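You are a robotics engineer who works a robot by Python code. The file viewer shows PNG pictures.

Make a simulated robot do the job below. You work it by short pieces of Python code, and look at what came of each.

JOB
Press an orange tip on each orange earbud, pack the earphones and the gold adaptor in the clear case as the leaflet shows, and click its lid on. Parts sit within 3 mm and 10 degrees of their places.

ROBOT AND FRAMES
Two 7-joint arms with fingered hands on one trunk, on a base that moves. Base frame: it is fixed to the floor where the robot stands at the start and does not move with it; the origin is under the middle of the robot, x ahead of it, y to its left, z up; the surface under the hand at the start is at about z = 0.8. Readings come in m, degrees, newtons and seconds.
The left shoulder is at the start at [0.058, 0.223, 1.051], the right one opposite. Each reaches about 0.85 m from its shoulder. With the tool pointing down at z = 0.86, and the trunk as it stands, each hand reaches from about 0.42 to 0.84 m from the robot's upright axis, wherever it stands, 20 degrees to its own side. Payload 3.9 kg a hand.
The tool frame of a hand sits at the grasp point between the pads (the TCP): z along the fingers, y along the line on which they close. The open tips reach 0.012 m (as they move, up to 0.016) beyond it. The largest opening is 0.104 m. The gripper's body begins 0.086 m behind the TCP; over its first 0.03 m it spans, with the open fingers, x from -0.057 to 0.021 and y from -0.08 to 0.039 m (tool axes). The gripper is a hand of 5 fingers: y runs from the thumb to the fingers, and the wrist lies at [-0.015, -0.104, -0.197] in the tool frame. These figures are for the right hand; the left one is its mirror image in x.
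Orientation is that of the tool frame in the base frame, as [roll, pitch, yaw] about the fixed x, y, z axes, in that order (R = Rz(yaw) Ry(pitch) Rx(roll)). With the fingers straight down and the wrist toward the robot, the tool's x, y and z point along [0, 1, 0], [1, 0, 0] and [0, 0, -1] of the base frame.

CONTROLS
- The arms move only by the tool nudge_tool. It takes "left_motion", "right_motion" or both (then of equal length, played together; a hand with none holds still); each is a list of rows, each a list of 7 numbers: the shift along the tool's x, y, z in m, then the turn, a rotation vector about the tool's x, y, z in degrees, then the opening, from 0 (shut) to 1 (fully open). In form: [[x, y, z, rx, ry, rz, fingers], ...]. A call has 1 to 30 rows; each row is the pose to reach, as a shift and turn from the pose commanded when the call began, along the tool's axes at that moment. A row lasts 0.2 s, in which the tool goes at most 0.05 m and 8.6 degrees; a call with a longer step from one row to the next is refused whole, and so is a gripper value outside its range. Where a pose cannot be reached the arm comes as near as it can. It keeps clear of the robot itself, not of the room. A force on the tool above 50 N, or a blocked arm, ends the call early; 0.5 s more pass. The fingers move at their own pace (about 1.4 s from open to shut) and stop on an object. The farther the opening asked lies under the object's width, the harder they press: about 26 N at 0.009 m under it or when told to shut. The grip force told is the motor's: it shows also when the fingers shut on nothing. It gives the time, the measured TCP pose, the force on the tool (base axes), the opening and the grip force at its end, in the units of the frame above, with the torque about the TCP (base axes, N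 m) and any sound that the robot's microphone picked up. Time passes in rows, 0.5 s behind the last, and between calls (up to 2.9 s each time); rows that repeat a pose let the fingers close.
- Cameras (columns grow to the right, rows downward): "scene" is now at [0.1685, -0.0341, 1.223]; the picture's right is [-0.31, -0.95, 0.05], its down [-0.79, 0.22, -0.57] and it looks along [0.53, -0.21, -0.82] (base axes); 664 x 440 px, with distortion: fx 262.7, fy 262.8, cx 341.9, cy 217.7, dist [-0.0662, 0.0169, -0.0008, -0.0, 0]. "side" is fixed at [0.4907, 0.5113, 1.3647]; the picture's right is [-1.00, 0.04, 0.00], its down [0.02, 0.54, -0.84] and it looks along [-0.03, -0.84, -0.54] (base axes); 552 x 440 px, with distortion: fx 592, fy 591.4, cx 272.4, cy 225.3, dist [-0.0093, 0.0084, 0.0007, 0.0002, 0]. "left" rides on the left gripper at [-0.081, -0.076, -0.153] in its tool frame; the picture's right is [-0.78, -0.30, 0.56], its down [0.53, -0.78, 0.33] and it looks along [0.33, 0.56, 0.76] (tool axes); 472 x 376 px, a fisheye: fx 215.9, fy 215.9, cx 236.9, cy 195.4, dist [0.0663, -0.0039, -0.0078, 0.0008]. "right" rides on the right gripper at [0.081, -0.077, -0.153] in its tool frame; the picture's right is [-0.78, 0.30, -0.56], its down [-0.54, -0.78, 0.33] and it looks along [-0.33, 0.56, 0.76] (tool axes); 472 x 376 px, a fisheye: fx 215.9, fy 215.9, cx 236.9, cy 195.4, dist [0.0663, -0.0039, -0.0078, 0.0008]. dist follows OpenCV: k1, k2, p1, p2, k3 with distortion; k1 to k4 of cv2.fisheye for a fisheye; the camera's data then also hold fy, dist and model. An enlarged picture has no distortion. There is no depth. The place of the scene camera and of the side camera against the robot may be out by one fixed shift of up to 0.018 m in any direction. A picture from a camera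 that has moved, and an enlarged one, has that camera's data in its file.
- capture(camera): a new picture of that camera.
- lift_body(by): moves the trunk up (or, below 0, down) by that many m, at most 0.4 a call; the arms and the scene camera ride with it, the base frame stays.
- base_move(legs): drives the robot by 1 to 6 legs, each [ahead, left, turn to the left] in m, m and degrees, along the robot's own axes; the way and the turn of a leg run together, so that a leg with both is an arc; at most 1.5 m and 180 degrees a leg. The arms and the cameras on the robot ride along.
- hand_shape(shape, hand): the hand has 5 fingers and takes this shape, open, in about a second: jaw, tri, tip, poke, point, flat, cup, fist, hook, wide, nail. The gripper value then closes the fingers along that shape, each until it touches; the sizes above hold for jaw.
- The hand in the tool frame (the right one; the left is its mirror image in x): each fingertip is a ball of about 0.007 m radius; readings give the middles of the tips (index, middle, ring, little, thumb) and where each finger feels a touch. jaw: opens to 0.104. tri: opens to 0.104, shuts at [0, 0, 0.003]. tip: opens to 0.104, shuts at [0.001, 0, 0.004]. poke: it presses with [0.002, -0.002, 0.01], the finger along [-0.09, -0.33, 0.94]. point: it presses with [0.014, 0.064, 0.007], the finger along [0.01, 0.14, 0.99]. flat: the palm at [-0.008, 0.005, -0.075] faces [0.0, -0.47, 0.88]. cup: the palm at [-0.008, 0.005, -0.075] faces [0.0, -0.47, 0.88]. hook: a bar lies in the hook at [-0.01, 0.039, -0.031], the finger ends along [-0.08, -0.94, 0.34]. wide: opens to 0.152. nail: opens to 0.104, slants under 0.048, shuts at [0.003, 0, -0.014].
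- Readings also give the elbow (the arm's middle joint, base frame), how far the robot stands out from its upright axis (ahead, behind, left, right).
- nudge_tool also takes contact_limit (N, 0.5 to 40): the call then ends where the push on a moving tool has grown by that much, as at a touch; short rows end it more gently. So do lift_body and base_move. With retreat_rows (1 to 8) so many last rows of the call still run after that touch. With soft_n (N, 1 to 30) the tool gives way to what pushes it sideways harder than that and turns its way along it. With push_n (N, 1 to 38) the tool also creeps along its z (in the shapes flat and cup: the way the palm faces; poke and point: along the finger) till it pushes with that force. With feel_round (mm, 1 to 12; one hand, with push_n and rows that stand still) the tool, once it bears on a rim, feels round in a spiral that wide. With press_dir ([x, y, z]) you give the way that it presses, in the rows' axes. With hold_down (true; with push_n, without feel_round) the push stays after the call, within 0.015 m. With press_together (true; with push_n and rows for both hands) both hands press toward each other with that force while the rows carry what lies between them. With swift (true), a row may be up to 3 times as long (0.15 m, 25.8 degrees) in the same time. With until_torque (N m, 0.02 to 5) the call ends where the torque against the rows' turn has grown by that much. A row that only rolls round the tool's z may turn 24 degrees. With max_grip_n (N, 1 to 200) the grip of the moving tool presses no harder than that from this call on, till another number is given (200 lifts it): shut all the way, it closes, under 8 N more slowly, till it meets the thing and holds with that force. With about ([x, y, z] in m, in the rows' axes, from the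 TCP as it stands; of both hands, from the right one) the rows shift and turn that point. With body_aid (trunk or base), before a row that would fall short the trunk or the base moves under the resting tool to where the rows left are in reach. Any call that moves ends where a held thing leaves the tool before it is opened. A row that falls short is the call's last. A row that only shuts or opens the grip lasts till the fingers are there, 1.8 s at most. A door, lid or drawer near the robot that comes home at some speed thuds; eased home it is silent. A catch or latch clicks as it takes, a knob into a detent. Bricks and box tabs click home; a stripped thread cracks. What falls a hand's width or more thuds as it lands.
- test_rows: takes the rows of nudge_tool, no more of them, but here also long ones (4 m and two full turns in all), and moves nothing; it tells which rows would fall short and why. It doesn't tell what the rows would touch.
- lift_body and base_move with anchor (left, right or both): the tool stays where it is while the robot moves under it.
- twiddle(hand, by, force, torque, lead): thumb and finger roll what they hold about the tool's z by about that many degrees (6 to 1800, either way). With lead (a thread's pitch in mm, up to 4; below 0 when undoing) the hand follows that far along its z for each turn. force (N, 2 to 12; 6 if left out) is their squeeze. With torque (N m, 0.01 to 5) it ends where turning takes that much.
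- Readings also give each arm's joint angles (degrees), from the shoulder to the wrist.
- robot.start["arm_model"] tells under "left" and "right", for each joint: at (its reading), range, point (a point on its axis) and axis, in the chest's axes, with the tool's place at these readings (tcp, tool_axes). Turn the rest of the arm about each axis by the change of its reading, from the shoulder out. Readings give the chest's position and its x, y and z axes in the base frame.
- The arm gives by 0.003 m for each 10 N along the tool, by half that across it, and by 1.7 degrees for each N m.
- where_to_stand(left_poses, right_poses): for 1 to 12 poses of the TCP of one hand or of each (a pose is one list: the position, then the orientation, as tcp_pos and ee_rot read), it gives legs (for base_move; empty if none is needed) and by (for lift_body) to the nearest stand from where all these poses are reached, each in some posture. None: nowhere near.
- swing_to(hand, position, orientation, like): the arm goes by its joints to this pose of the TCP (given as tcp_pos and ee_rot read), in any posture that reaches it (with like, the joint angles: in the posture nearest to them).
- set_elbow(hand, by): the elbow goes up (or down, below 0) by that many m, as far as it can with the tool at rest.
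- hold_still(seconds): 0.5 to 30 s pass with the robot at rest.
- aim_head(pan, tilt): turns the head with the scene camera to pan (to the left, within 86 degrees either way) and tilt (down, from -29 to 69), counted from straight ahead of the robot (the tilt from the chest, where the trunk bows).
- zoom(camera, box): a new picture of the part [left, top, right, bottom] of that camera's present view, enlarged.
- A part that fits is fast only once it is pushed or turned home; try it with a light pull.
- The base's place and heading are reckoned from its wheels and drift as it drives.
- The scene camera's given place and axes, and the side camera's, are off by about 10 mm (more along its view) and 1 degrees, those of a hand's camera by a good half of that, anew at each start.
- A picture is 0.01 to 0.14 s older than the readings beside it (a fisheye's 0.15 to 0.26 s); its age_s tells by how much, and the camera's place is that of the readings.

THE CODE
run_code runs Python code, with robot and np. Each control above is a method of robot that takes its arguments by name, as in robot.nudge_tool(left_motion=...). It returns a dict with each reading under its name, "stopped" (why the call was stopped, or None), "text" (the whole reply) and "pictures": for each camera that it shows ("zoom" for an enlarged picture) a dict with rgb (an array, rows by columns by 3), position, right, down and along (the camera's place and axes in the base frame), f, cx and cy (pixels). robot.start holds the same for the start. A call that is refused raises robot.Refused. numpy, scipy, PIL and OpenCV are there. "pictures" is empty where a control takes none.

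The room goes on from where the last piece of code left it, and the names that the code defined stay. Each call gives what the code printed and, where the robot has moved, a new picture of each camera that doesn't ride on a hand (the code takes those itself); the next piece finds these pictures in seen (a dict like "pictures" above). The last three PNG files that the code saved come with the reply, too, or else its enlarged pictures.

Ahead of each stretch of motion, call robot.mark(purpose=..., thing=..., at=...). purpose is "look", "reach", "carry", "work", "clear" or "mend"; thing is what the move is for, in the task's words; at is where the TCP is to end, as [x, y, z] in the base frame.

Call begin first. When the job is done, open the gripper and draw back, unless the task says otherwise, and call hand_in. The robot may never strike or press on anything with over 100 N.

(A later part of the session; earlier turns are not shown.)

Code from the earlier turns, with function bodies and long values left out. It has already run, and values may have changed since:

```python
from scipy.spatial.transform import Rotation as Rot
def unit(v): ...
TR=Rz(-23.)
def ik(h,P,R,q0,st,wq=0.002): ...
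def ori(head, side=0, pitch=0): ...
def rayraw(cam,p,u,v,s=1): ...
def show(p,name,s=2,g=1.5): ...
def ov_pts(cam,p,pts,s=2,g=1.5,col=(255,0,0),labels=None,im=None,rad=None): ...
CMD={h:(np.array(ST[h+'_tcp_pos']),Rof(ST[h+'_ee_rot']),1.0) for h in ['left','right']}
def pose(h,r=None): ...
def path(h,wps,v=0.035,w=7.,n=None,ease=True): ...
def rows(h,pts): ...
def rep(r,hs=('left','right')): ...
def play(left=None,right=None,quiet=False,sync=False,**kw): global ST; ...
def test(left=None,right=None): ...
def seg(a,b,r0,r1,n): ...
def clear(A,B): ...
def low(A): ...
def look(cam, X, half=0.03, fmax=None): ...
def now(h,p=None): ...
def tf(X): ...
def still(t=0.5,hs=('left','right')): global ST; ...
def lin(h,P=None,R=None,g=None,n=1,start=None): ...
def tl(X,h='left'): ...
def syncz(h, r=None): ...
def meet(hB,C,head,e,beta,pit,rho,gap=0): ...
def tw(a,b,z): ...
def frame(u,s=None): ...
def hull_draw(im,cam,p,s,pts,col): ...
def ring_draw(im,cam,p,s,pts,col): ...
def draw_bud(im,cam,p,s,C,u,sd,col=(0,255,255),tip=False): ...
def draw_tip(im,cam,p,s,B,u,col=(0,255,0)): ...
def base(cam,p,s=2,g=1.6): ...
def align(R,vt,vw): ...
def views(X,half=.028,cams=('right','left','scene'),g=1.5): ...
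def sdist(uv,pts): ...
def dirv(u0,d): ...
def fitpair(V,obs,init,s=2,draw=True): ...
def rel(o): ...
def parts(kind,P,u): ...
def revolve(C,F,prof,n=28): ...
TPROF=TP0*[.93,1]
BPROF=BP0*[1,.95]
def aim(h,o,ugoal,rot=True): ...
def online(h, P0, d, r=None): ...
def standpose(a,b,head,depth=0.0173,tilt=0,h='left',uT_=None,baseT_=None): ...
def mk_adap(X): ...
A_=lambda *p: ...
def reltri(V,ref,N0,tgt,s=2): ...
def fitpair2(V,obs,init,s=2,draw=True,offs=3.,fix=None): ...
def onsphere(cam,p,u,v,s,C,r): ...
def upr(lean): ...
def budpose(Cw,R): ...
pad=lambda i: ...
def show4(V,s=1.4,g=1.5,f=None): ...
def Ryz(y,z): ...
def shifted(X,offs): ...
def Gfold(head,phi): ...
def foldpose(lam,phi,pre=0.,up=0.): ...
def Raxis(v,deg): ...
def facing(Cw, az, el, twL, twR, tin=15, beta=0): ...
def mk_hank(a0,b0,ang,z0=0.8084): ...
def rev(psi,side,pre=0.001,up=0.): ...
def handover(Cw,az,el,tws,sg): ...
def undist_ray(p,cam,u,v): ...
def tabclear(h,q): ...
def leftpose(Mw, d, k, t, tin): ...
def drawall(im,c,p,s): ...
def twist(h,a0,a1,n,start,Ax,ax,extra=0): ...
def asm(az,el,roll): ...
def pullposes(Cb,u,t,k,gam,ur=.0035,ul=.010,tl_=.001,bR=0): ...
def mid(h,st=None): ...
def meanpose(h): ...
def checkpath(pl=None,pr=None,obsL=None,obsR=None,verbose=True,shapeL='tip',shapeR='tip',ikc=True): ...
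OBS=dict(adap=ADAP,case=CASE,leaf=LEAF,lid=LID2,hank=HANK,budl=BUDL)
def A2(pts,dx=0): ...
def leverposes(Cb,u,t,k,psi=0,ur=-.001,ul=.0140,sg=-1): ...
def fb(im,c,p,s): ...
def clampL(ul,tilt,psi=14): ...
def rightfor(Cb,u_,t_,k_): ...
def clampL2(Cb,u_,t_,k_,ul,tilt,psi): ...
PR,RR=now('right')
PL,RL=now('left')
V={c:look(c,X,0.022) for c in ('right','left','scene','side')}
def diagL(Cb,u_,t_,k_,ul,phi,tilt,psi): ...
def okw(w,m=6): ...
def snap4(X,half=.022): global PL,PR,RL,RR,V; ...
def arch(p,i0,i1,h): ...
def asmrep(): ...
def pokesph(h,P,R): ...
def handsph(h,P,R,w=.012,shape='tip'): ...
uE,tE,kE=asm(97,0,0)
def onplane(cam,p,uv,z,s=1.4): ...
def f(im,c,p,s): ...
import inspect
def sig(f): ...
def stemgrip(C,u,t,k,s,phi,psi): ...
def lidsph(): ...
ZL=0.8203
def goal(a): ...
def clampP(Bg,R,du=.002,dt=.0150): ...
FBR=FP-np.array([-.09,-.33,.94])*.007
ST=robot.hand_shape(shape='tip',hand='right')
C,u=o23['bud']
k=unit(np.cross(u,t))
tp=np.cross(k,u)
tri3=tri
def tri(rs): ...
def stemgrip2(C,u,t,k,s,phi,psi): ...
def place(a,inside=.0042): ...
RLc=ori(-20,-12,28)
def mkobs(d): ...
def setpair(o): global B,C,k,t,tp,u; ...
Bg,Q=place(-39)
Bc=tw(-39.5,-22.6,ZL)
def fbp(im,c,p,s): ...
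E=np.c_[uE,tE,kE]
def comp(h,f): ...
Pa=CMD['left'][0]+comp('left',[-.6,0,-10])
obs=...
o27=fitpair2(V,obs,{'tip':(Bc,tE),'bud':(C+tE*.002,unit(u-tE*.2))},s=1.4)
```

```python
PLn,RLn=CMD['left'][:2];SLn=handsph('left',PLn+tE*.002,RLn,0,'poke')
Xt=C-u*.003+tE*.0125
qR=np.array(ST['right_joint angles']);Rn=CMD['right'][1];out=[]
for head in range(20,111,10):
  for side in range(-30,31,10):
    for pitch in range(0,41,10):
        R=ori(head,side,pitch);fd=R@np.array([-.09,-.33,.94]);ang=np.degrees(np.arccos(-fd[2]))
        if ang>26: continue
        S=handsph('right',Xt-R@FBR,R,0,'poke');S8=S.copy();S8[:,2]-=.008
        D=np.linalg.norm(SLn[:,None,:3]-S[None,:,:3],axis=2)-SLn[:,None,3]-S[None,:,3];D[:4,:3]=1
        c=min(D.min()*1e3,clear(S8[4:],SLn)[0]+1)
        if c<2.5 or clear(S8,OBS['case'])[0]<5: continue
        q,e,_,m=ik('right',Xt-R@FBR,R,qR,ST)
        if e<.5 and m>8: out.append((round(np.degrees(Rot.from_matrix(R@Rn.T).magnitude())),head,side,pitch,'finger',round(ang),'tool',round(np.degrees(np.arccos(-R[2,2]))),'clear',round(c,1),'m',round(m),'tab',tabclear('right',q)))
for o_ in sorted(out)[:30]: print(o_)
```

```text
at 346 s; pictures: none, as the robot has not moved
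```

```python
out=[]
for head in range(20,131,10):
  for side in range(-30,41,10):
    for pitch in range(0,51,10):
        R=ori(head,side,pitch);fd=R@np.array([-.09,-.33,.94]);ang=np.degrees(np.arccos(-fd[2]))
        if ang>32: continue
        S=handsph('right',Xt-R@FBR,R,0,'poke');S8=S.copy();S8[:,2]-=.006
        D=np.linalg.norm(SLn[:,None,:3]-S[None,:,:3],axis=2)-SLn[:,None,3]-S[None,:,3];D[:4,:3]=1
        out.append((round(D.min()*1e3,1),[int(x) for x in np.unravel_index(D.argmin(),D.shape)],clear(S8[4:],SLn)[0],clear(S,SLn)[0],head,side,pitch,round(ang),round(np.degrees(np.arccos(-R[2,2])))))
out.sort(reverse=True)
for o_ in out[:25]:
    R=ori(*o_[4:7]);q,e,_,m=ik('right',Xt-R@FBR,R,qR,ST);print(o_,'ik',round(e,1),round(m),tabclear('right',q),'turn',round(np.degrees(Rot.from_matrix(R@Rn.T).magnitude())))
print(np.round(tf(Xt),1),np.round(tf(SLn[0,:3]),1),np.round(tf(SLn[3,:3]),1),np.round(tf(SLn[8,:3]),1))
```

```text
(np.float64(1.5), [4, 0], np.float64(8.6), np.float64(0.7), 40, 30, 40, 32, 48) ik 0.0 14 59 turn 65
(np.float64(1.5), [4, 0], np.float64(8.5), np.float64(0.7), 100, 0, 50, 31, 50) ik 0.0 25 -41 turn 67
(np.float64(1.5), [4, 0], np.float64(8.5), np.float64(0.7), 50, 30, 40, 32, 48) ik 0.0 21 33 turn 58
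(np.float64(1.5), [4, 0], np.float64(8.5), np.float64(0.7), 30, 30, 40, 32, 48) ik 0.0 8 59 turn 72
(np.float64(1.5), [4, 0], np.float64(8.4), np.float64(0.7), 90, 10, 50, 31, 51) ik 0.0 31 -53 turn 59
(np.float64(1.5), [4, 0], np.float64(8.4), np.float64(0.7), 90, 0, 50, 31, 50) ik 0.0 31 -54 turn 65
(np.float64(1.5), [4, 0], np.float64(8.4), np.float64(0.7), 80, 10, 50, 31, 51) ik 0.0 37 -53 turn 60
(np.float64(1.5), [4, 0], np.float64(8.3), np.float64(0.7), 70, 10, 50, 31, 51) ik 0.0 32 -28 turn 62
(np.float64(1.5), [4, 0], np.float64(8.3), np.float64(0.7), 60, 30, 40, 32, 48) ik 0.0 29 0 turn 52
(np.float64(1.5), [4, 0], np.float64(8.2), np.float64(0.7), 100, 10, 50, 31, 51) ik 0.0 25 -38 turn 60
(np.float64(1.5), [4, 0], np.float64(8.2), np.float64(0.7), 80, 0, 50, 31, 50) ik 0.0 37 -50 turn 65
(np.float64(1.5), [4, 0], np.float64(8.0), np.float64(0.7), 60, 10, 50, 31, 51) ik 0.0 24 -8 turn 65
(np.float64(1.5), [4, 0], np.float64(7.9), np.float64(0.7), 70, 30, 40, 32, 48) ik 0.0 37 -34 turn 47
(np.float64(1.5), [4, 0], np.float64(7.8), np.float64(0.7), 110, 10, 50, 31, 51) ik 0.0 18 -12 turn 63
(np.float64(1.5), [4, 0], np.float64(7.8), np.float64(0.7), 70, 0, 50, 31, 50) ik 0.0 30 -28 turn 66
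(np.float64(1.5), [4, 0], np.float64(6.8), np.float64(0.7), 110, 0, 50, 31, 50) ik 0.0 19 -15 turn 70
(np.float64(1.5), [4, 0], np.float64(4.5), np.float64(0.7), 120, 0, 50, 31, 50) ik 0.0 12 13 turn 74
(np.float64(1.5), [4, 0], np.float64(2.1), np.float64(0.7), 130, 0, 50, 31, 50) ik 0.0 5 41 turn 79
(np.float64(1.4), [4, 0], np.float64(7.6), np.float64(0.7), 50, 10, 50, 31, 51) ik 0.0 17 -5 turn 69
(np.float64(1.4), [4, 0], np.float64(7.6), np.float64(0.7), 30, 30, 30, 27, 41) ik 0.0 9 71 turn 63
(np.float64(1.4), [4, 0], np.float64(7.4), np.float64(0.7), 80, 30, 40, 32, 48) ik 0.0 36 -46 turn 43
(np.float64(1.4), [4, 0], np.float64(7.4), np.float64(0.7), 40, 30, 30, 27, 41) ik 0.0 16 86 turn 55
(np.float64(1.4), [4, 0], np.float64(7.3), np.float64(0.7), 60, 0, 50, 31, 50) ik 0.0 22 -9 turn 68
(np.float64(1.4), [4, 0], np.float64(7.2), np.float64(0.7), 60, 20, 40, 25, 44) ik 0.0 26 14 turn 53
(np.float64(1.4), [4, 0], np.float64(7.2), np.float64(0.7), 50, 20, 40, 25, 44) ik 0.0 18 40 turn 58
[-37.4 -38.   26.7] [-41.4 -24.3  15.8] [-43.7 -22.8  30.1] [-39.4 -17.1  65.3]
at 346 s; pictures: none, as the robot has not moved
```

```python
c2=[o_ for o_ in out if o_[0]>=1.0 and o_[2]>2]
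c2.sort(key=lambda o_:o_[8])
n_=0
for o_ in c2:
    R=ori(*o_[4:7]);q,e,_,m=ik('right',Xt-R@FBR,R,qR,ST)
    if tabclear('right',q)>25 and m>10:
        print(o_,'ik',round(e,1),round(m),tabclear('right',q),'turn',round(np.degrees(Rot.from_matrix(R@Rn.T).magnitude())),np.round(TR.T@R[:,2],2));n_+=1
        if n_>14: break
```

```text
(np.float64(1.3), [4, 0], np.float64(3.5), np.float64(0.5), 20, 20, 0, 24, 20) ik 0.0 13 73 turn 50 [-0.23  0.25 -0.94]
(np.float64(1.2), [4, 1], np.float64(2.6), np.float64(0.5), 30, 20, 0, 24, 20) ik 0.0 18 77 turn 41 [-0.27  0.21 -0.94]
(np.float64(1.3), [4, 0], np.float64(3.6), np.float64(0.6), 30, 20, 10, 17, 22) ik 0.0 13 42 turn 47 [-0.16  0.34 -0.93]
(np.float64(1.3), [4, 0], np.float64(2.9), np.float64(0.5), 40, 20, 10, 17, 22) ik 0.0 18 55 turn 39 [-0.22  0.31 -0.93]
(np.float64(1.3), [4, 0], np.float64(4.3), np.float64(0.6), 40, 20, 20, 15, 28) ik 0.0 14 86 turn 47 [-0.13  0.45 -0.88]
(np.float64(1.3), [4, 0], np.float64(3.9), np.float64(0.6), 50, 20, 20, 15, 28) ik 0.0 21 69 turn 40 [-0.21  0.42 -0.88]
(np.float64(1.3), [4, 0], np.float64(3.3), np.float64(0.6), 60, 20, 20, 15, 28) ik 0.0 28 41 turn 34 [-0.28  0.38 -0.88]
(np.float64(1.4), [4, 0], np.float64(5.6), np.float64(0.6), 20, 30, 0, 31, 30) ik 0.0 17 61 turn 49 [-0.34  0.37 -0.87]
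(np.float64(1.3), [4, 0], np.float64(4.7), np.float64(0.6), 30, 30, 0, 31, 30) ik 0.0 23 69 turn 39 [-0.4   0.3  -0.87]
(np.float64(1.3), [4, 0], np.float64(3.6), np.float64(0.5), 40, 30, 0, 31, 30) ik 0.0 29 67 turn 30 [-0.45  0.23 -0.87]
(np.float64(1.3), [4, 0], np.float64(3.0), np.float64(0.6), 70, 0, 30, 12, 30) ik 0.0 24 65 turn 50 [-0.03  0.5  -0.87]
(np.float64(1.3), [4, 0], np.float64(2.4), np.float64(0.6), 60, 0, 30, 12, 30) ik 0.0 17 93 turn 52 [ 0.06  0.5  -0.87]
(np.float64(1.0), [4, 1], np.float64(2.4), np.float64(0.5), 50, 30, 0, 31, 30) ik 0.0 35 66 turn 20 [-0.48  0.15 -0.87]
(np.float64(1.4), [4, 0], np.float64(5.6), np.float64(0.6), 30, 30, 10, 26, 31) ik 0.0 17 65 turn 47 [-0.29  0.44 -0.85]
(np.float64(1.3), [4, 0], np.float64(4.9), np.float64(0.6), 40, 30, 10, 26, 31) ik 0.0 24 57 turn 38 [-0.36  0.38 -0.85]
at 346 s; pictures: none, as the robot has not moved
```

```python
Rp=ori(40,20,15)
Pn,Rn,_=CMD['right']
Xpre=Xt-uE*.010+tE*.010
Pa=Pn-Rn[:,1]*.0025;Pb=Pa-Rn[:,2]*.012-uE*.003
pr=[(Pn-Rn[:,1]*.001,Rn,.07),(Pa,Rn,.07),(Pa,Rn,.07)]
c0=CMD['right'];CMD['right']=(Pa,Rn,.07);pr+=path('right',[(Pb,Rn,.07),(Xpre-Rp@FBR,Rp,.07)],v=.008,w=6);CMD['right']=c0
print(len(pr),[clear(handsph('right',P_,R_,.003),SLn)[0] for P_,R_,_ in pr])
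bs=np.array([np.r_[C-u*.002,.0058]]+[np.r_[C-u*.002+(k*.93+tp*.36)*s_,.002] for s_ in (.008,.011)])
print([clear(handsph('right',P_,R_,.003),bs)[0] for P_,R_,_ in pr])
checkpath(None,pr,OBS,OBS,shapeL='poke')
play(right=pr)
print(ST['left_mean force'],ST['left_wrist_force'])
snap4(C+tE*.002,0.022)
```

```text
13 [np.float64(0.8), np.float64(1.2), np.float64(1.2), np.float64(6.5), np.float64(9.8), np.float64(11.2), np.float64(12.6), np.float64(13.4), np.float64(13.2), np.float64(12.5), np.float64(11.4), np.float64(10.1), np.float64(9.2)]
[np.float64(-1.6), np.float64(-3.0), np.float64(-3.0), np.float64(-0.4), np.float64(3.3), np.float64(5.1), np.float64(6.8), np.float64(8.2), np.float64(8.9), np.float64(9.2), np.float64(9.1), np.float64(9.4), np.float64(10.6)]
13 rows {'r-adap': (63.0, 0), 'r-case': (15.3, 1), 'r-leaf': (85.6, 3), 'r-lid': (4.9, 0), 'r-hank': (9.0, 0), 'r-budl': (18.8, 0), 'r-low': (15.0, 0), 'r-ikerr': (-0.0, 12), 'r-margin': (15.9, 12), 'r-tab': (100.0, 0), 'hands': (0.5, 0)} {'left': [102, 2, -110, 120, 15, -86, 121], 'right': [49, 76, -43, 128, 89, -40, 12]}
right [ 0.4238 -0.1786  0.8548] [164.9 -19.8 130.3] dev mm [ 2.2 -0.3  1.9] deg 0.3 F [0.4, 0.5, 0.2] w 0.0062 g 0.0
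    q [ 32  65 -20 128  85 -53  12] idx [0.0018, 0.011, 0.0038] th [0.0003, -0.0123, 0.0027]
  > left_touch: [[-0.0016, 0.0019, 0.0082], -, -, -, -]
  > right joints allow a turn about the tool's z of: [140.0, -190.0]
Traceback (most recent call last):
  File "code261", line 12, in <module>
    print(ST['left_mean force'],ST['left_wrist_force'])
          ~~^^^^^^^^^^^^^^^^^^^
KeyError: 'left_mean force'
at 349 s; pictures: scene, side
```

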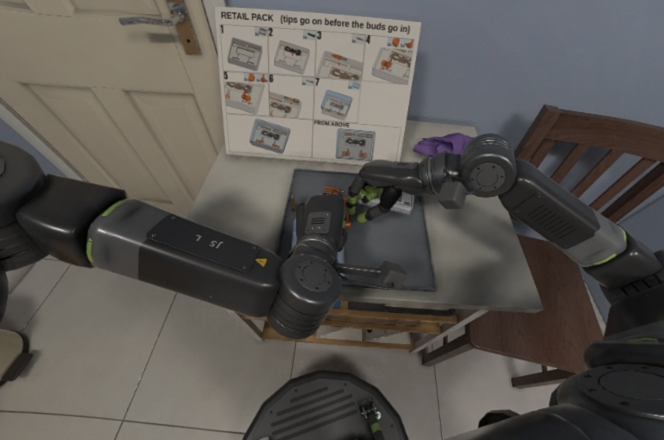

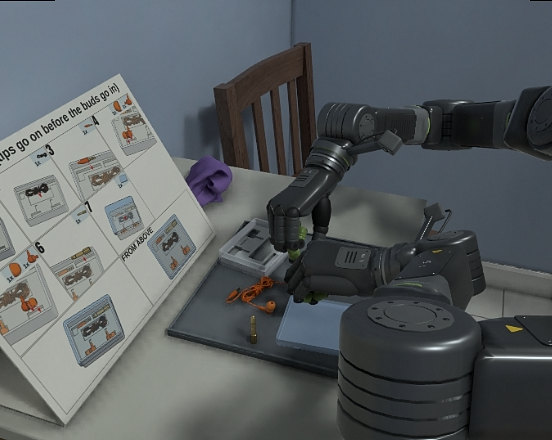

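```python
print(ST['left_wrist_force'])
ST=robot.hand_shape(shape='poke',hand='right');CMD['right']=(CMD['right'][0],CMD['right'][1],1.)
print(ST['left_wrist_force'],ST['left_tcp_pos'],ST.get('left_touch'),ST['right_fingertips'][0])
snap4(C+tE*.002,0.022)
```

```text
[0.3, -0.6, 1.9]
[1.9, 1.4, 7.1] [0.4268, -0.1468, 0.8345] [[-0.0019, -0.004, 0.0069], None, None, None, None] [0.0022, 0.0048, 0.0053]
[('right', 660), ('left', 660), ('scene', 929), ('side', 772)]
at 355 s; pictures: scene, side, z0.png, z1.png
```

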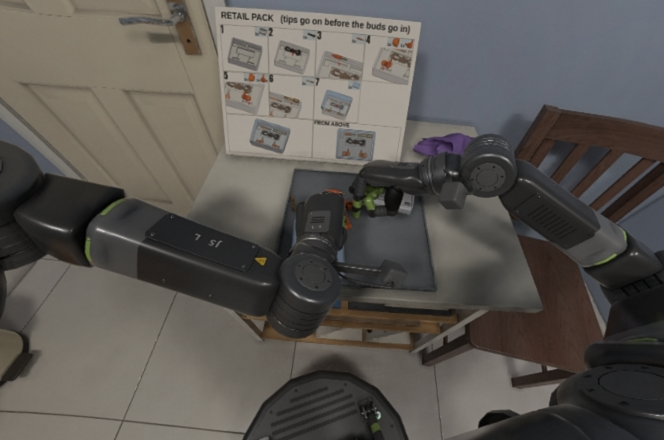

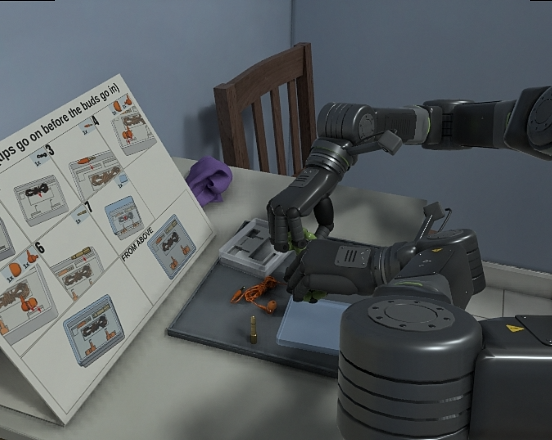

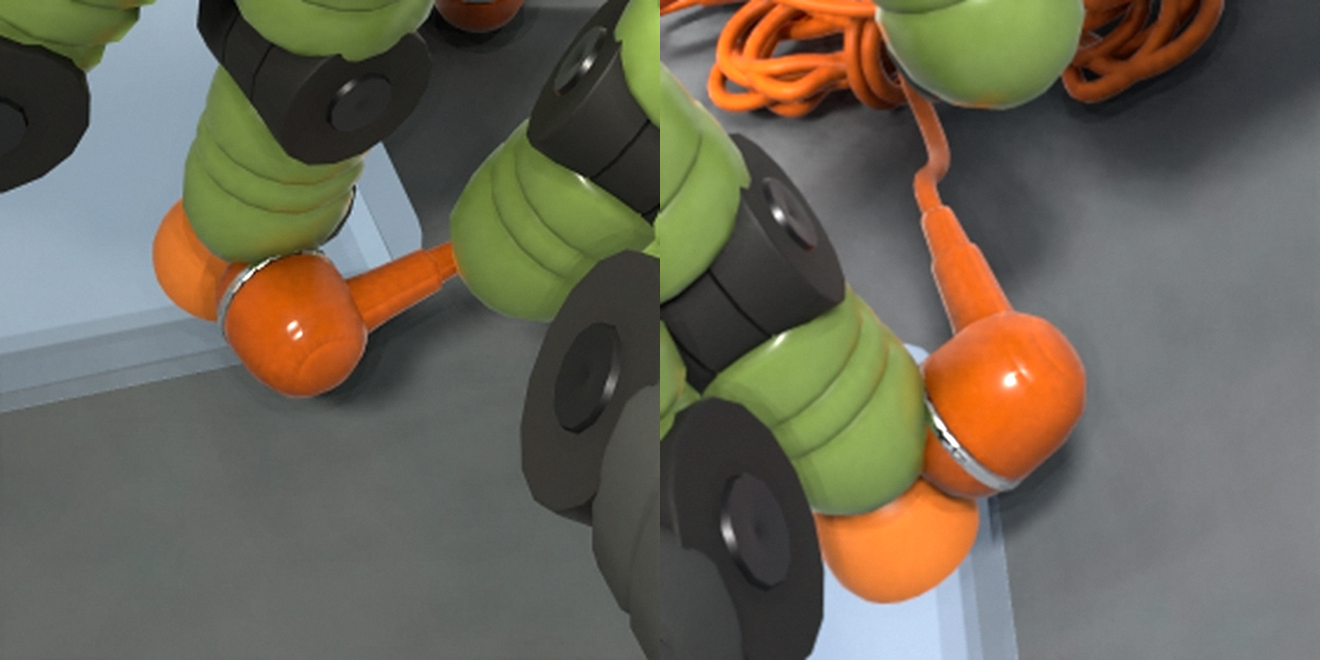

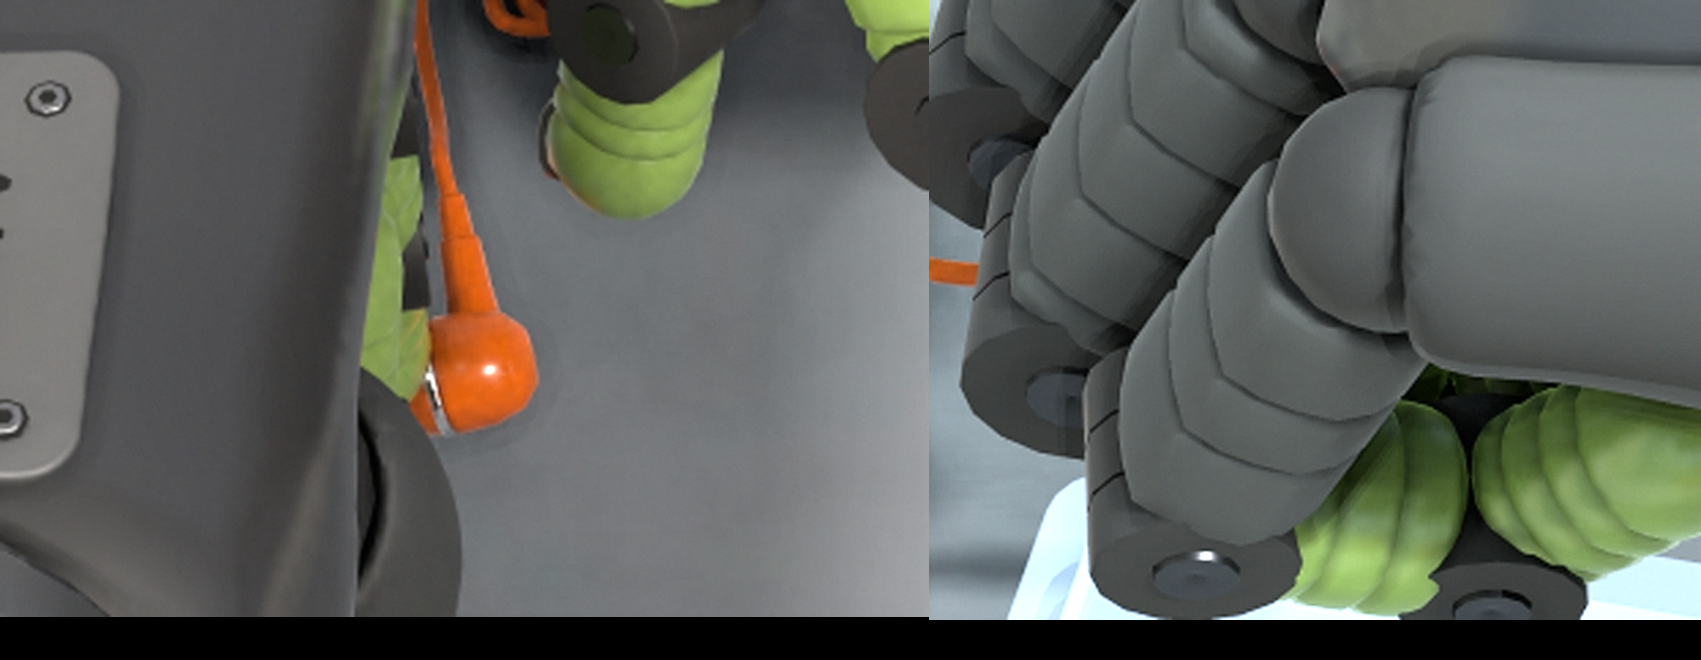

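```python
obs=mkobs({('tip','right'):{'sil':[(152,255),(160,225),(180,202),(160,288),(182,311),(215,322)]},
('bud','right'):{'body':[(217,300),(228,270),(325,257),(345,280),(366,335),(355,368),(330,391),(300,397),(268,385),(240,360),(222,333)],'ring':[(222,322),(228,295),(250,271),(280,256),(312,252)]},
('tip','left'):{'sil':[(815,518),(828,565),(855,595),(890,603),(935,590),(968,555),(979,510)]},
('bud','left'):{'body':[(925,365),(950,338),(1015,311),(1048,322),(1075,350),(1086,390),(1075,428),(1045,462),(1015,486),(980,498),(945,490)],'ring':[(928,410),(945,440),(975,470),(1008,485)]},
('bud','scene'):{'body':[(440,317),(500,312),(525,330),(538,370),(530,405),(505,422),(470,432),(440,436),(415,420)],'ring':[(428,375),(436,402),(443,430)]}})
o28=fitpair2(V,obs,{'tip':(Bc,tE),'bud':(C+tE*.001,unit(u-tE*.2))},s=1.4);setpair(o28)
Xe,e_=tri3({'left':(935-660,208),'scene':(454,195)});print('end',np.round(tf(Xe),1),e_)
print('right edge',[np.round(tf(onplane('right',V['right'],uv,ZL)),1)[:2].tolist() for uv in [(0,354),(210,322)]],'bottom',[np.round(tf(onplane('right',V['right'],uv,.8084)),1)[:2].tolist() for uv in [(0,413),(235,366)]])
print('left edge',[np.round(tf(onplane('left',V['left'],(uv[0]-660,uv[1]),ZL)),1)[:2].tolist() for uv in [(1000,505),(1019,658)]])
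```

```text
rms 0.98 offsets [[-1.4, -1.2], [0.7, 3.7], [0.8, 3.5], [-0.0, 0.0]] scale % [ 0.9 -2.7]
B [-41.  -23.1   5.7] t [-0.177 -0.126  0.976] C [-39.3 -34.8  13.8] u [-0.154  0.927 -0.343] kink 115.1 B in (u,tp,k) [13.95 -3.53 -0.56]
end [-27.6 -32.9  19.4] [ 0.1 -0.2 -0.2  0.2]
right edge [[-63.7, -29.3], [-44.6, -28.0]] bottom [[-61.3, -27.9], [-38.5, -25.4]]
left edge [[-46.8, -32.3], [-61.1, -33.9]]
at 355 s; pictures: none, as the robot has not moved
```

```python
Xb,e_=tri3({'right':(530,242),'scene':(629,143),'left':(985-660,14)});print('ball',np.round(tf(Xb),1),e_)
Xc,e_=tri3({'right':(304,335),'scene':(480,371),'left':(1009-660,388)});print('bud back centre',np.round(tf(Xc),1),e_)
print('model ball',np.round(tf(PR+RR@np.array(ST['right_fingertips'][0])),1),np.round(tf(C-u*.0025),1))
print(np.round(E.T@(Xb-Xc)*1e3,1))
```

```text
ball [-33.4 -46.7  39.7] [-1.6  2.  -1.4 -0.9 -0.2 -1.6]
bud back centre [-41.5 -36.1  13.1] [-1.5  1.6 -1.  -1.2 -0.2 -0.9]
model ball [-32.3 -43.   38.8] [-38.9 -37.2  14.7]
[-11.5  26.6   6.7]
at 355 s; pictures: none, as the robot has not moved
```

```python
Pr=CMD['right'][0]+uE*.0105-tE*.0116-kE*.0065
Pa=CMD['left'][0]+comp('left',[0,0,-10])
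robot.mark(purpose='mend',thing='wedged tip on the right earbud',at=[float(x) for x in Pr])
play(left=lin('left',Pa,n=6)+[(Pa,RLc,1)]*3,right=lin('right',Pr,n=6))
snap4(C+tE*.002,0.022)
```

```text
left [ 0.4265 -0.1483  0.8341] [151.6  12.1  69.9] dev mm [ 2.  -0.4  7.1] deg 0.4 F [1.1, 1.0, 10.0] w 0.0 g 0.0
    q [ 101    2 -110  120   15  -86  121] idx [-0.0033, -0.007, 0.0004] th [-0.0062, -0.0029, -0.0418]
right [ 0.4187 -0.1666  0.8431] [165.  -19.9 130.3] dev mm [ 0.4 -0.2  1.8] deg 0.3 F [0.0, -1.5, 0.1] w 0.0 g 0.1
    q [ 31  64 -21 129  81 -53  13] idx [0.003, 0.0001, 0.0035] th [0.0061, -0.0027, -0.041]
  > left_mean force: [1.97, 0.57, 9.48]
  > left_touch: [[-0.0029, -0.0073, 0.0053], -, -, -, -]
  > right_mean force: [0.28, -0.33, 0.29]
  > right_touch: [[0.0048, 0.0015, 0.0101], -, -, -, -]
  > left joints allow a turn about the tool's z of: [210.0, -70.0]
  > right joints allow a turn about the tool's z of: [140.0, -200.0]
[('right', 660), ('left', 660), ('scene', 929), ('side', 772)]
at 358 s; pictures: scene, side, z0.png, z1.png
```

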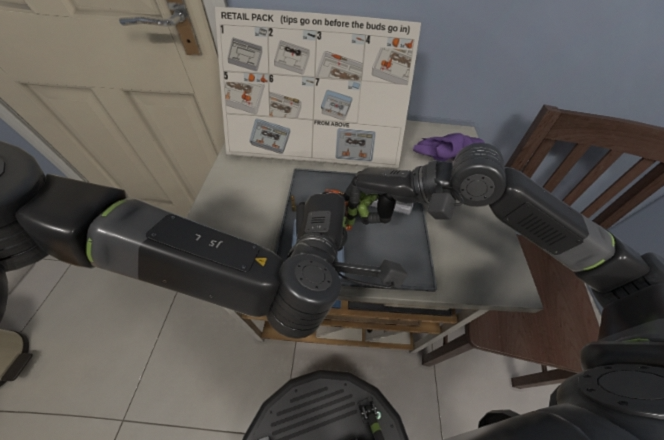

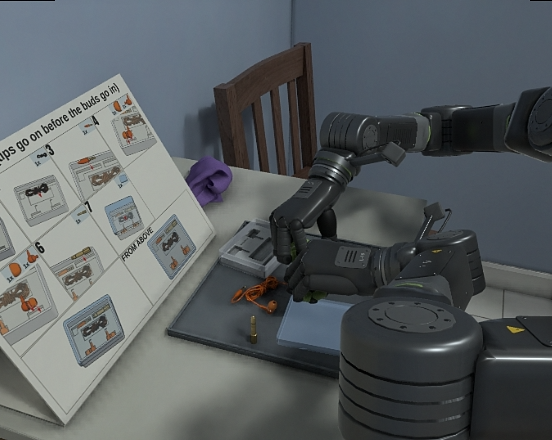

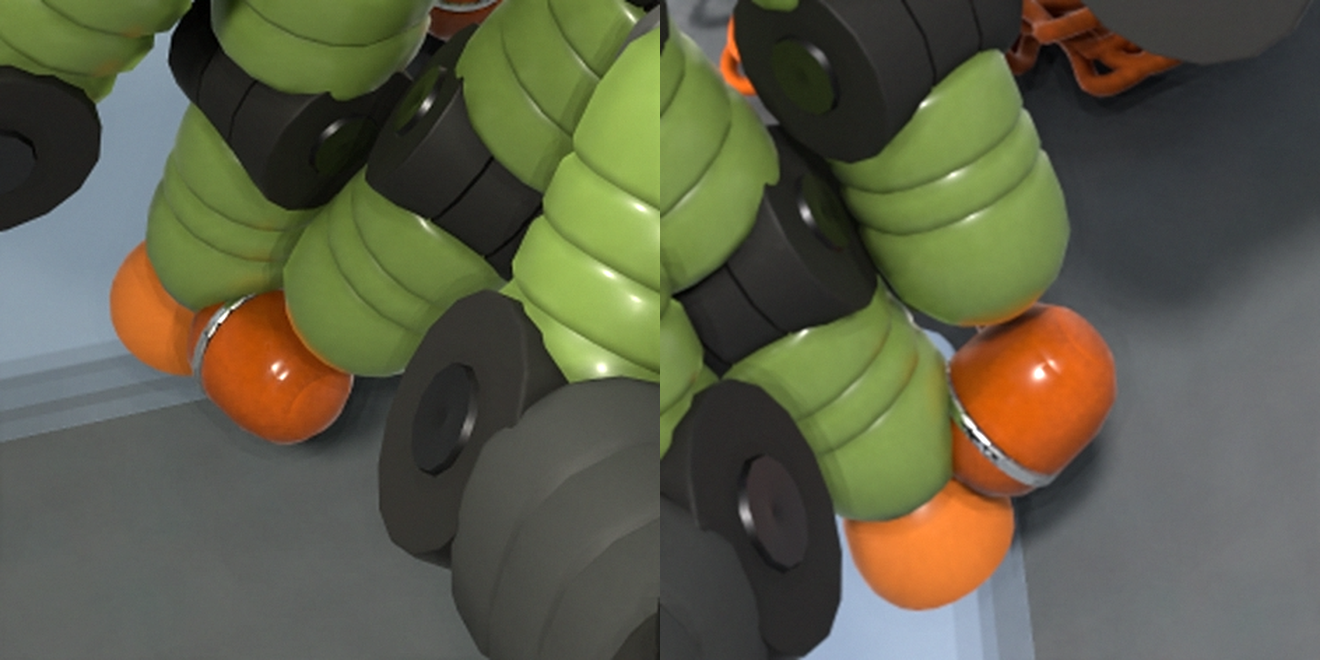

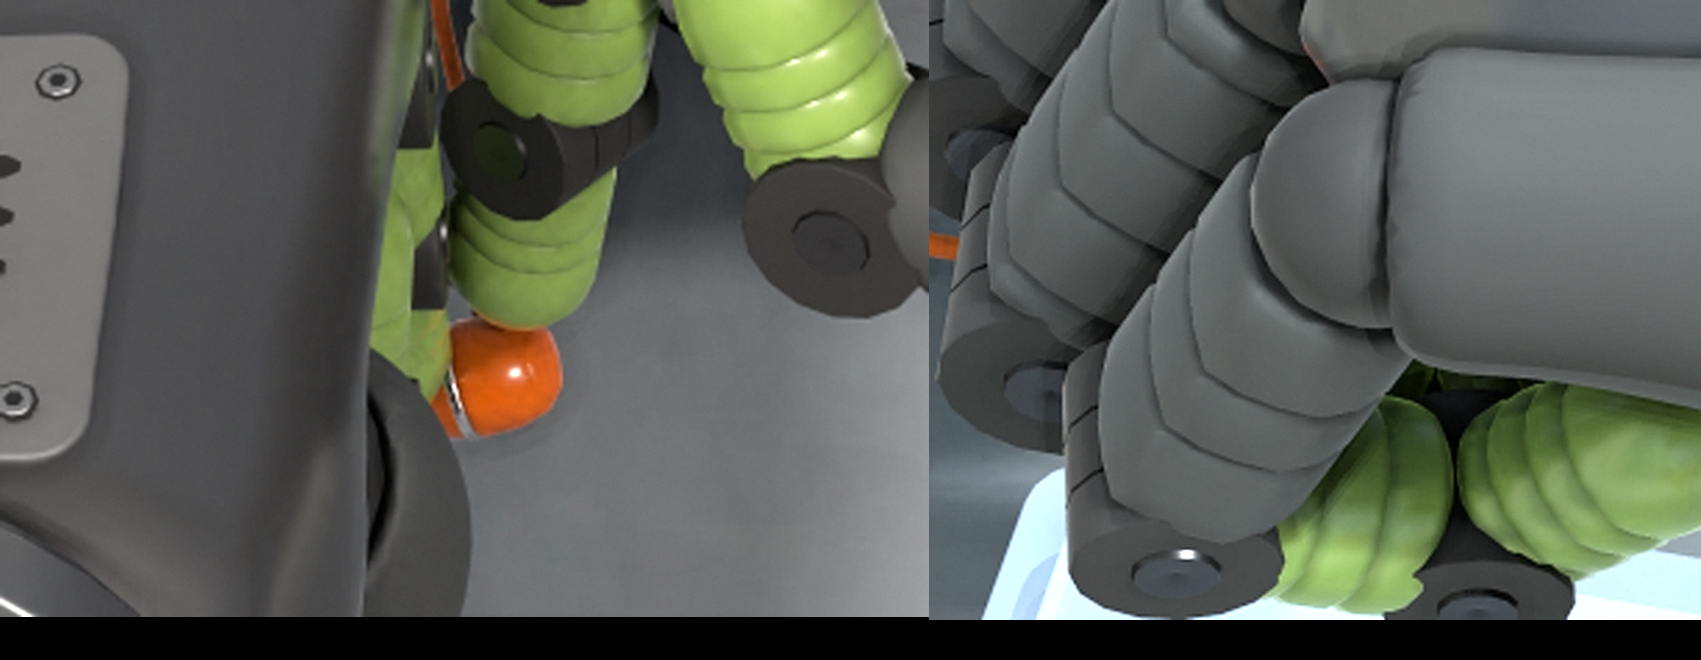

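```python
def still(h,n): return [CMD[h]]*n
r=play(left=still('left',10),push_n=24,hold_down=True,sync=True)
print(r['text'][:400]);print(r['right_wrist_force'],r.get('right_mean force'))
snap4(C+tE*.002,0.022)
```

```text
left [ 0.4245 -0.1492  0.8247] [151.1  12.1  69.7] dev mm [0. 0. 0.] deg 0.0 F [-3.7, 6.0, 21.0] w 0.0 g 0.0
    q [ 100    1 -111  119   13  -86  122] idx [-0.0032, -0.0029, 0.002] th [-0.0051, -0.0039, -0.0414]
  > left_mean force: [-2.07, 3.23, 19.49]
  > left_touch: [[0.003, -0.0017, 0.0076], -, -, -, -]
  > right_mean force: [0.32, -1.08, 0.04]
  > right_touch: [[0.0056, 0.0057, 0.008], -, -, -, -]
  > left joints allow a turn about the tool's z of: [210.0, -70.0]
clock: 363.8
left_tcp_pos: [0.4245, -0.1492, 0.8247]
left_ee_rot: [151.1, 12.1, 69.7]
left_wrist_force: [-3.7, 6.0, 21.0]
left_mean force: [-2.07, 3.23, 19.49]
left_still pressing with: 24
left_wrist_torque: [-0.04, -0.01, 0.0]
left_grip_width: 0.0
left_grasp_force: 0.0
left_shape: poke
left_fingertips: [[-0.0032, -0.0029, 0.002], [0.0084, -0.0038, -0.0476], [0.0245, -0.0069, -0.0546], [0.0382, -0
[-0.9, -2.3, 0.3] [0.32, -1.08, 0.04]
[('right', 660), ('left', 660), ('scene', 929), ('side', 772)]
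at 365 s; pictures: scene, side, z0.png, z1.png
```

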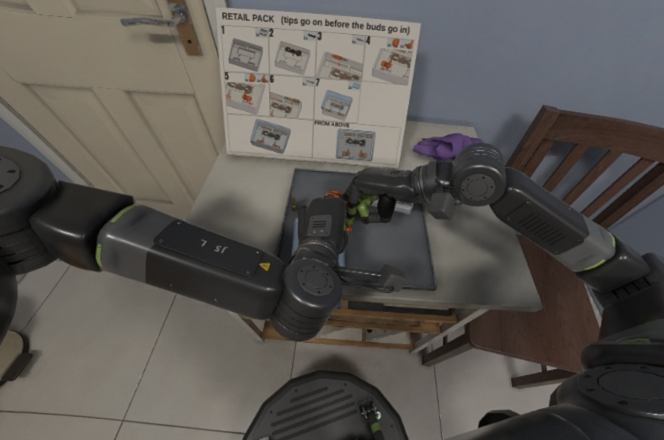

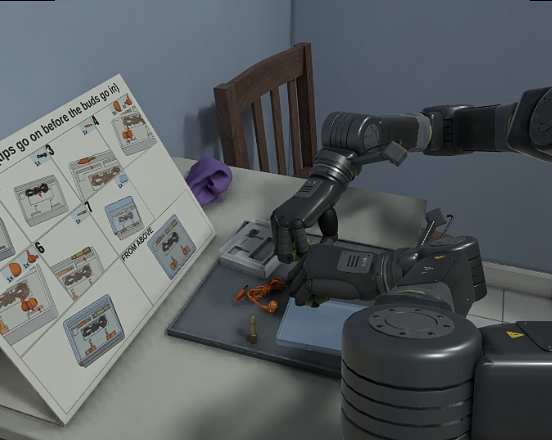

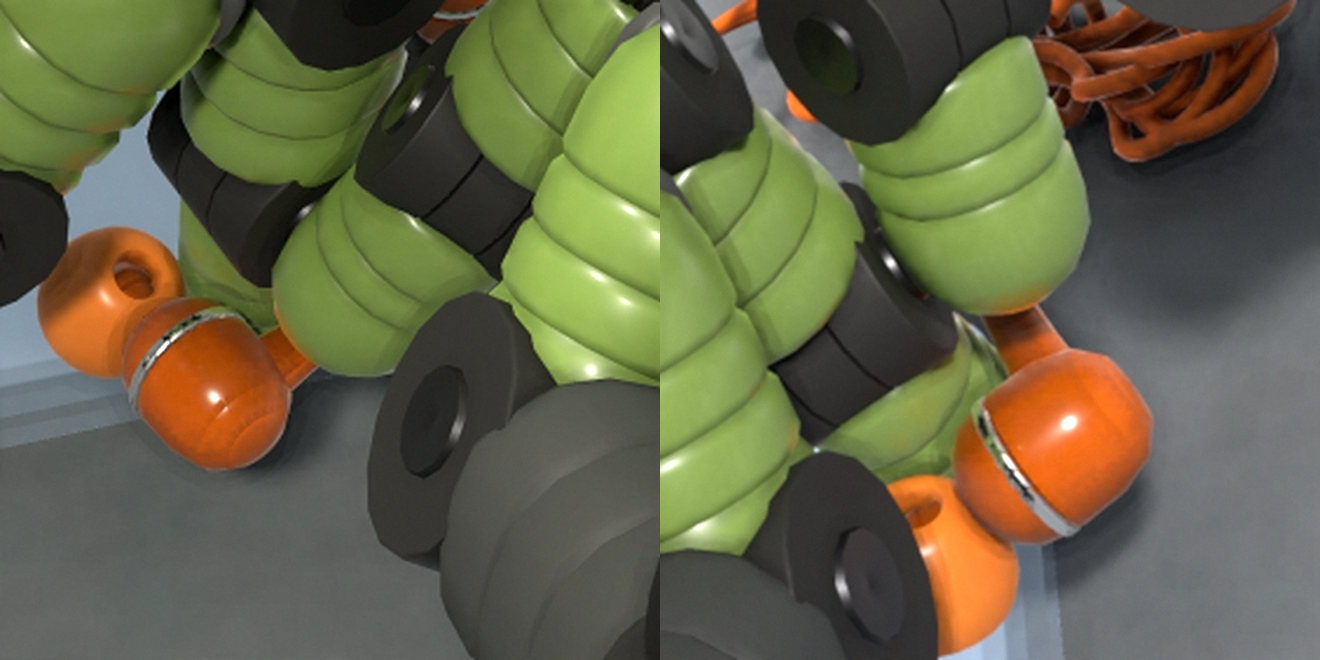

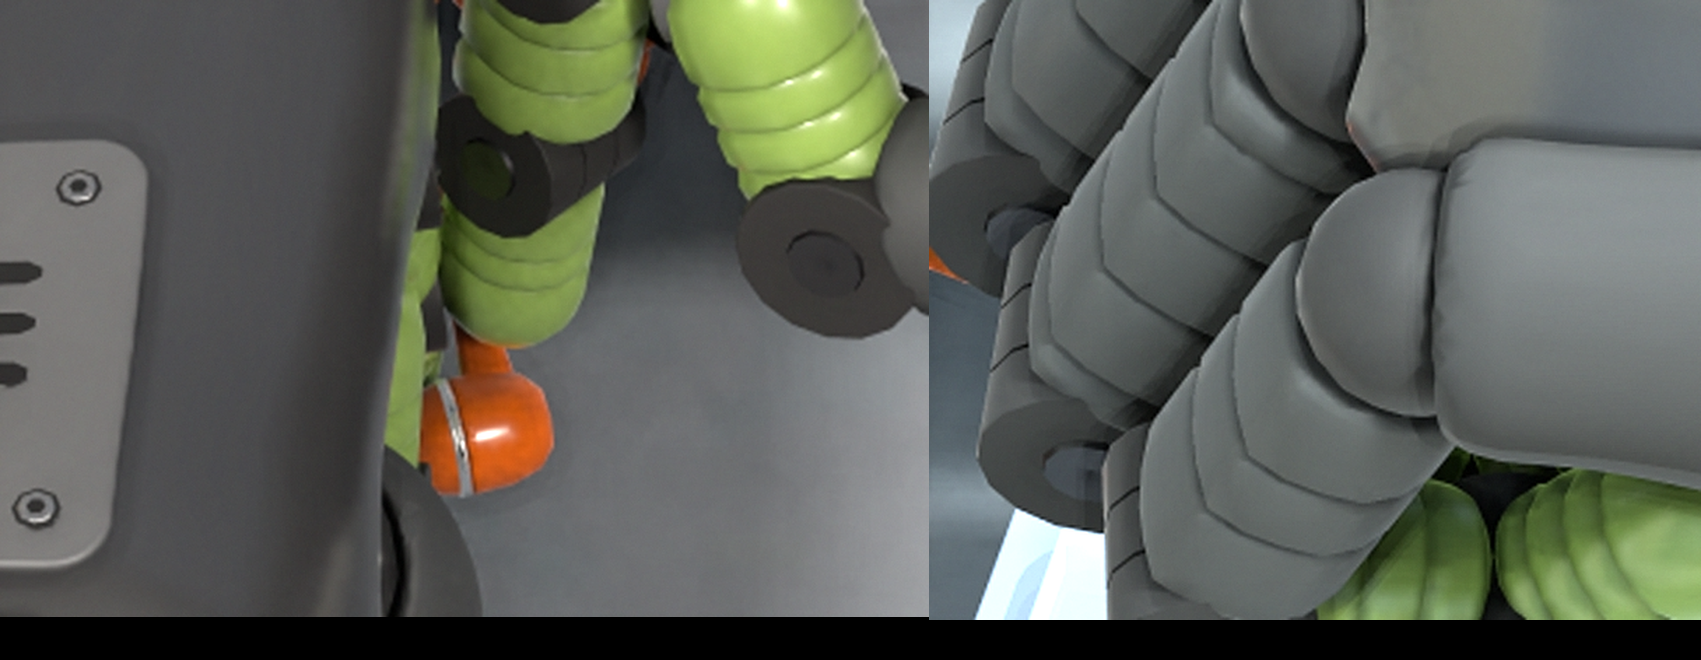

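```python
obs=mkobs({('tip','right'):{'sil':[(38,305),(48,268),(75,240),(115,226),(150,234),(175,258),(185,290),(48,340),(75,368),(110,378)],'hole':(134,280)},
('bud','right'):{'body':[(122,360),(130,330),(150,308),(185,297),(220,305),(245,322),(291,400),(280,438),(255,462),(222,471),(185,460),(150,432),(128,400)],'ring':[(131,398),(142,370),(165,342),(195,321),(228,313)]},
('tip','left'):{'sil':[(890,485),(925,475),(950,480),(1018,560),(1016,600),(995,635),(945,655)],'hole':(920,513)},
('bud','left'):{'body':[(953,470),(962,430),(985,398),(1060,351),(1100,355),(1135,385),(1153,425),(1143,465),(1110,505),(1075,532),(1030,546),(990,535),(965,510)],'ring':[(982,415),(995,450),(1020,485),(1045,515),(1068,530)]},
('bud','scene'):{'body':[(440,381),(515,374),(540,388),(554,430),(546,465),(520,483),(480,494),(450,495),(425,480)],'ring':[(445,388),(453,412),(460,445),(465,490)]}})
o29=fitpair2(V,obs,{'tip':(Bc-kE*.006,tE),'bud':(C-kE*.006-tE*.002,unit(u+tE*.2))},s=1.4);setpair(o29)
print('right edge',[np.round(tf(onplane('right',V['right'],uv,ZL)),1)[:2].tolist() for uv in [(0,388),(100,372)]],'bottom',[np.round(tf(onplane('right',V['right'],uv,.8084)),1)[:2].tolist() for uv in [(0,447),(130,420)]])
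print(np.round(np.array(TPROF)*1e3,2).tolist(),np.round(np.array(BPROF)*1e3,2).tolist())
```

```text
rms 1.29 offsets [[-3.0, 0.5], [1.6, 1.5], [0.8, 3.1], [-0.0, 0.0]] scale % [ 3.  -0.4]
B [-50.  -24.1   5.6] t [-0.128 -0.348  0.929] C [-46.6 -36.6  12. ] u [-0.34   0.931 -0.131] kink 113.7 B in (u,tp,k) [13.62 -4.79 -0.1 ]
right edge [[-64.6, -31.6], [-55.9, -31.0]] bottom [[-61.4, -30.1], [-49.3, -28.8]]
[[0.0, 5.85], [0.93, 6.0], [2.79, 5.85], [4.65, 5.4], [6.51, 4.6], [7.9, 3.7], [8.74, 2.8]] [[-6.8, 0.1], [-6.5, 2.28], [-5.7, 3.99], [-4.3, 5.22], [-2.5, 5.65], [0.0, 5.7], [3.0, 5.7], [4.5, 5.32], [6.0, 4.08], [6.8, 2.66], [7.2, 2.0], [10.5, 2.0], [10.6, 2.33], [12.0, 2.33], [12.3, 2.0]]
at 365 s; pictures: none, as the robot has not moved
```

```python
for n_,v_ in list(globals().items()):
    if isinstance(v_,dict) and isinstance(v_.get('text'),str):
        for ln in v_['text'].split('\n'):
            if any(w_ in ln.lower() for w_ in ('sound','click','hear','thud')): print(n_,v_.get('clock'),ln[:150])
Xb,e_=tri3({'right':(355,288),'scene':(510,272),'left':(980-660,215)});print('ball',np.round(tf(Xb),1),e_)
Xc,e_=tri3({'right':(226,405),'scene':(497,432),'left':(1078-660,428)});print('bud back centre',np.round(tf(Xc),1),e_)
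Xh,e_=tri3({'right':(134,280),'left':(920-660,513)});print('hole',np.round(tf(Xh),1),e_)
print(np.round(E.T@(Xb-Xc)*1e3,1), 'model ball',np.round(tf(PR+RR@np.array(ST['right_fingertips'][0])),1),'left ball',np.round(tf(PL+RL@np.array(ST['left_fingertips'][0])),1))
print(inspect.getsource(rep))
```

```text
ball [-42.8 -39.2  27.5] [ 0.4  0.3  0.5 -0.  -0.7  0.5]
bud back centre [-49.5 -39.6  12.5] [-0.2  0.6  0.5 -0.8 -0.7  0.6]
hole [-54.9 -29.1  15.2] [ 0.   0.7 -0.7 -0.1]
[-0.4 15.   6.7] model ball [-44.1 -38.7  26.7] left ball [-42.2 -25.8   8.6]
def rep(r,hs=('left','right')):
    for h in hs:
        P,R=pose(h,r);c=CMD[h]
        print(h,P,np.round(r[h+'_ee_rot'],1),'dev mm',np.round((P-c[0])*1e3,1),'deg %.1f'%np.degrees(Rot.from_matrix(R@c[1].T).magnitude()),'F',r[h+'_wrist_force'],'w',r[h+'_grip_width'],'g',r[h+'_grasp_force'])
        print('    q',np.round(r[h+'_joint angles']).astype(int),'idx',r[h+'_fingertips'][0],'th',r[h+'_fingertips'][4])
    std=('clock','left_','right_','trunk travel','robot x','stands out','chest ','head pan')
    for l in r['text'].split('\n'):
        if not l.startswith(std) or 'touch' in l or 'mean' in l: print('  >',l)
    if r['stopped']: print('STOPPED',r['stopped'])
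at 365 s; pictures: none, as the robot has not moved
```

```python
uh=unit(u*[1,1,0]);kh=np.cross(uh,tE)
off=CMD['right'][0]-Xb
W=[Xc-uh*.008+tE*.0165+kh*.005,Xc-uh*.0155+tE*.008+kh*.001,Xc-uh*.0135-tE*.0025]
pr=path('right',[(w_+off,None,None) for w_ in W],v=.008)
print(len(pr));checkpath(None,pr,OBS,OBS,shapeL='poke',shapeR='poke')
play(right=pr+[pr[-1]]*2)
snap4(Xc+uh*.004,0.024)
```

```text
5
5 rows {'r-adap': (105.5, 0), 'r-case': (16.0, 4), 'r-leaf': (128.4, 4), 'r-lid': (11.1, 4), 'r-hank': (41.8, 4), 'r-budl': (56.8, 4), 'r-low': (6.6, 4), 'r-ikerr': (-0.0, 4), 'r-margin': (15.5, 1), 'r-tab': (79.0, 0), 'hands': (4.4, 0)} {'left': [100, 1, -111, 119, 13, -86, 122], 'right': [25, 66, -20, 128, 82, -48, 10]}
right [ 0.4142 -0.1779  0.8234] [164.9 -19.7 130.4] dev mm [ 2.9 -0.2 -0.3] deg 0.5 F [-0.3, 0.1, -0.2] w 0.0 g 0.0
    q [ 25  66 -20 128  83 -48   9] idx [0.0024, -0.0002, 0.0029] th [0.0061, -0.0027, -0.041]
  > left_mean force: [-4.07, 5.11, 23.61]
  > left_touch: [[0.0026, 0.0014, 0.0092], -, -, -, -]
  > right_mean force: [-0.29, -0.52, 0.7]
  > right_touch: [[0.0049, 0.0034, 0.0112], -, -, -, -]
  > right joints allow a turn about the tool's z of: [140.0, -190.0]
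[('right', 660), ('left', 660), ('scene', 929), ('side', 772)]
at 371 s; pictures: scene, side, z0.png, z1.png
```

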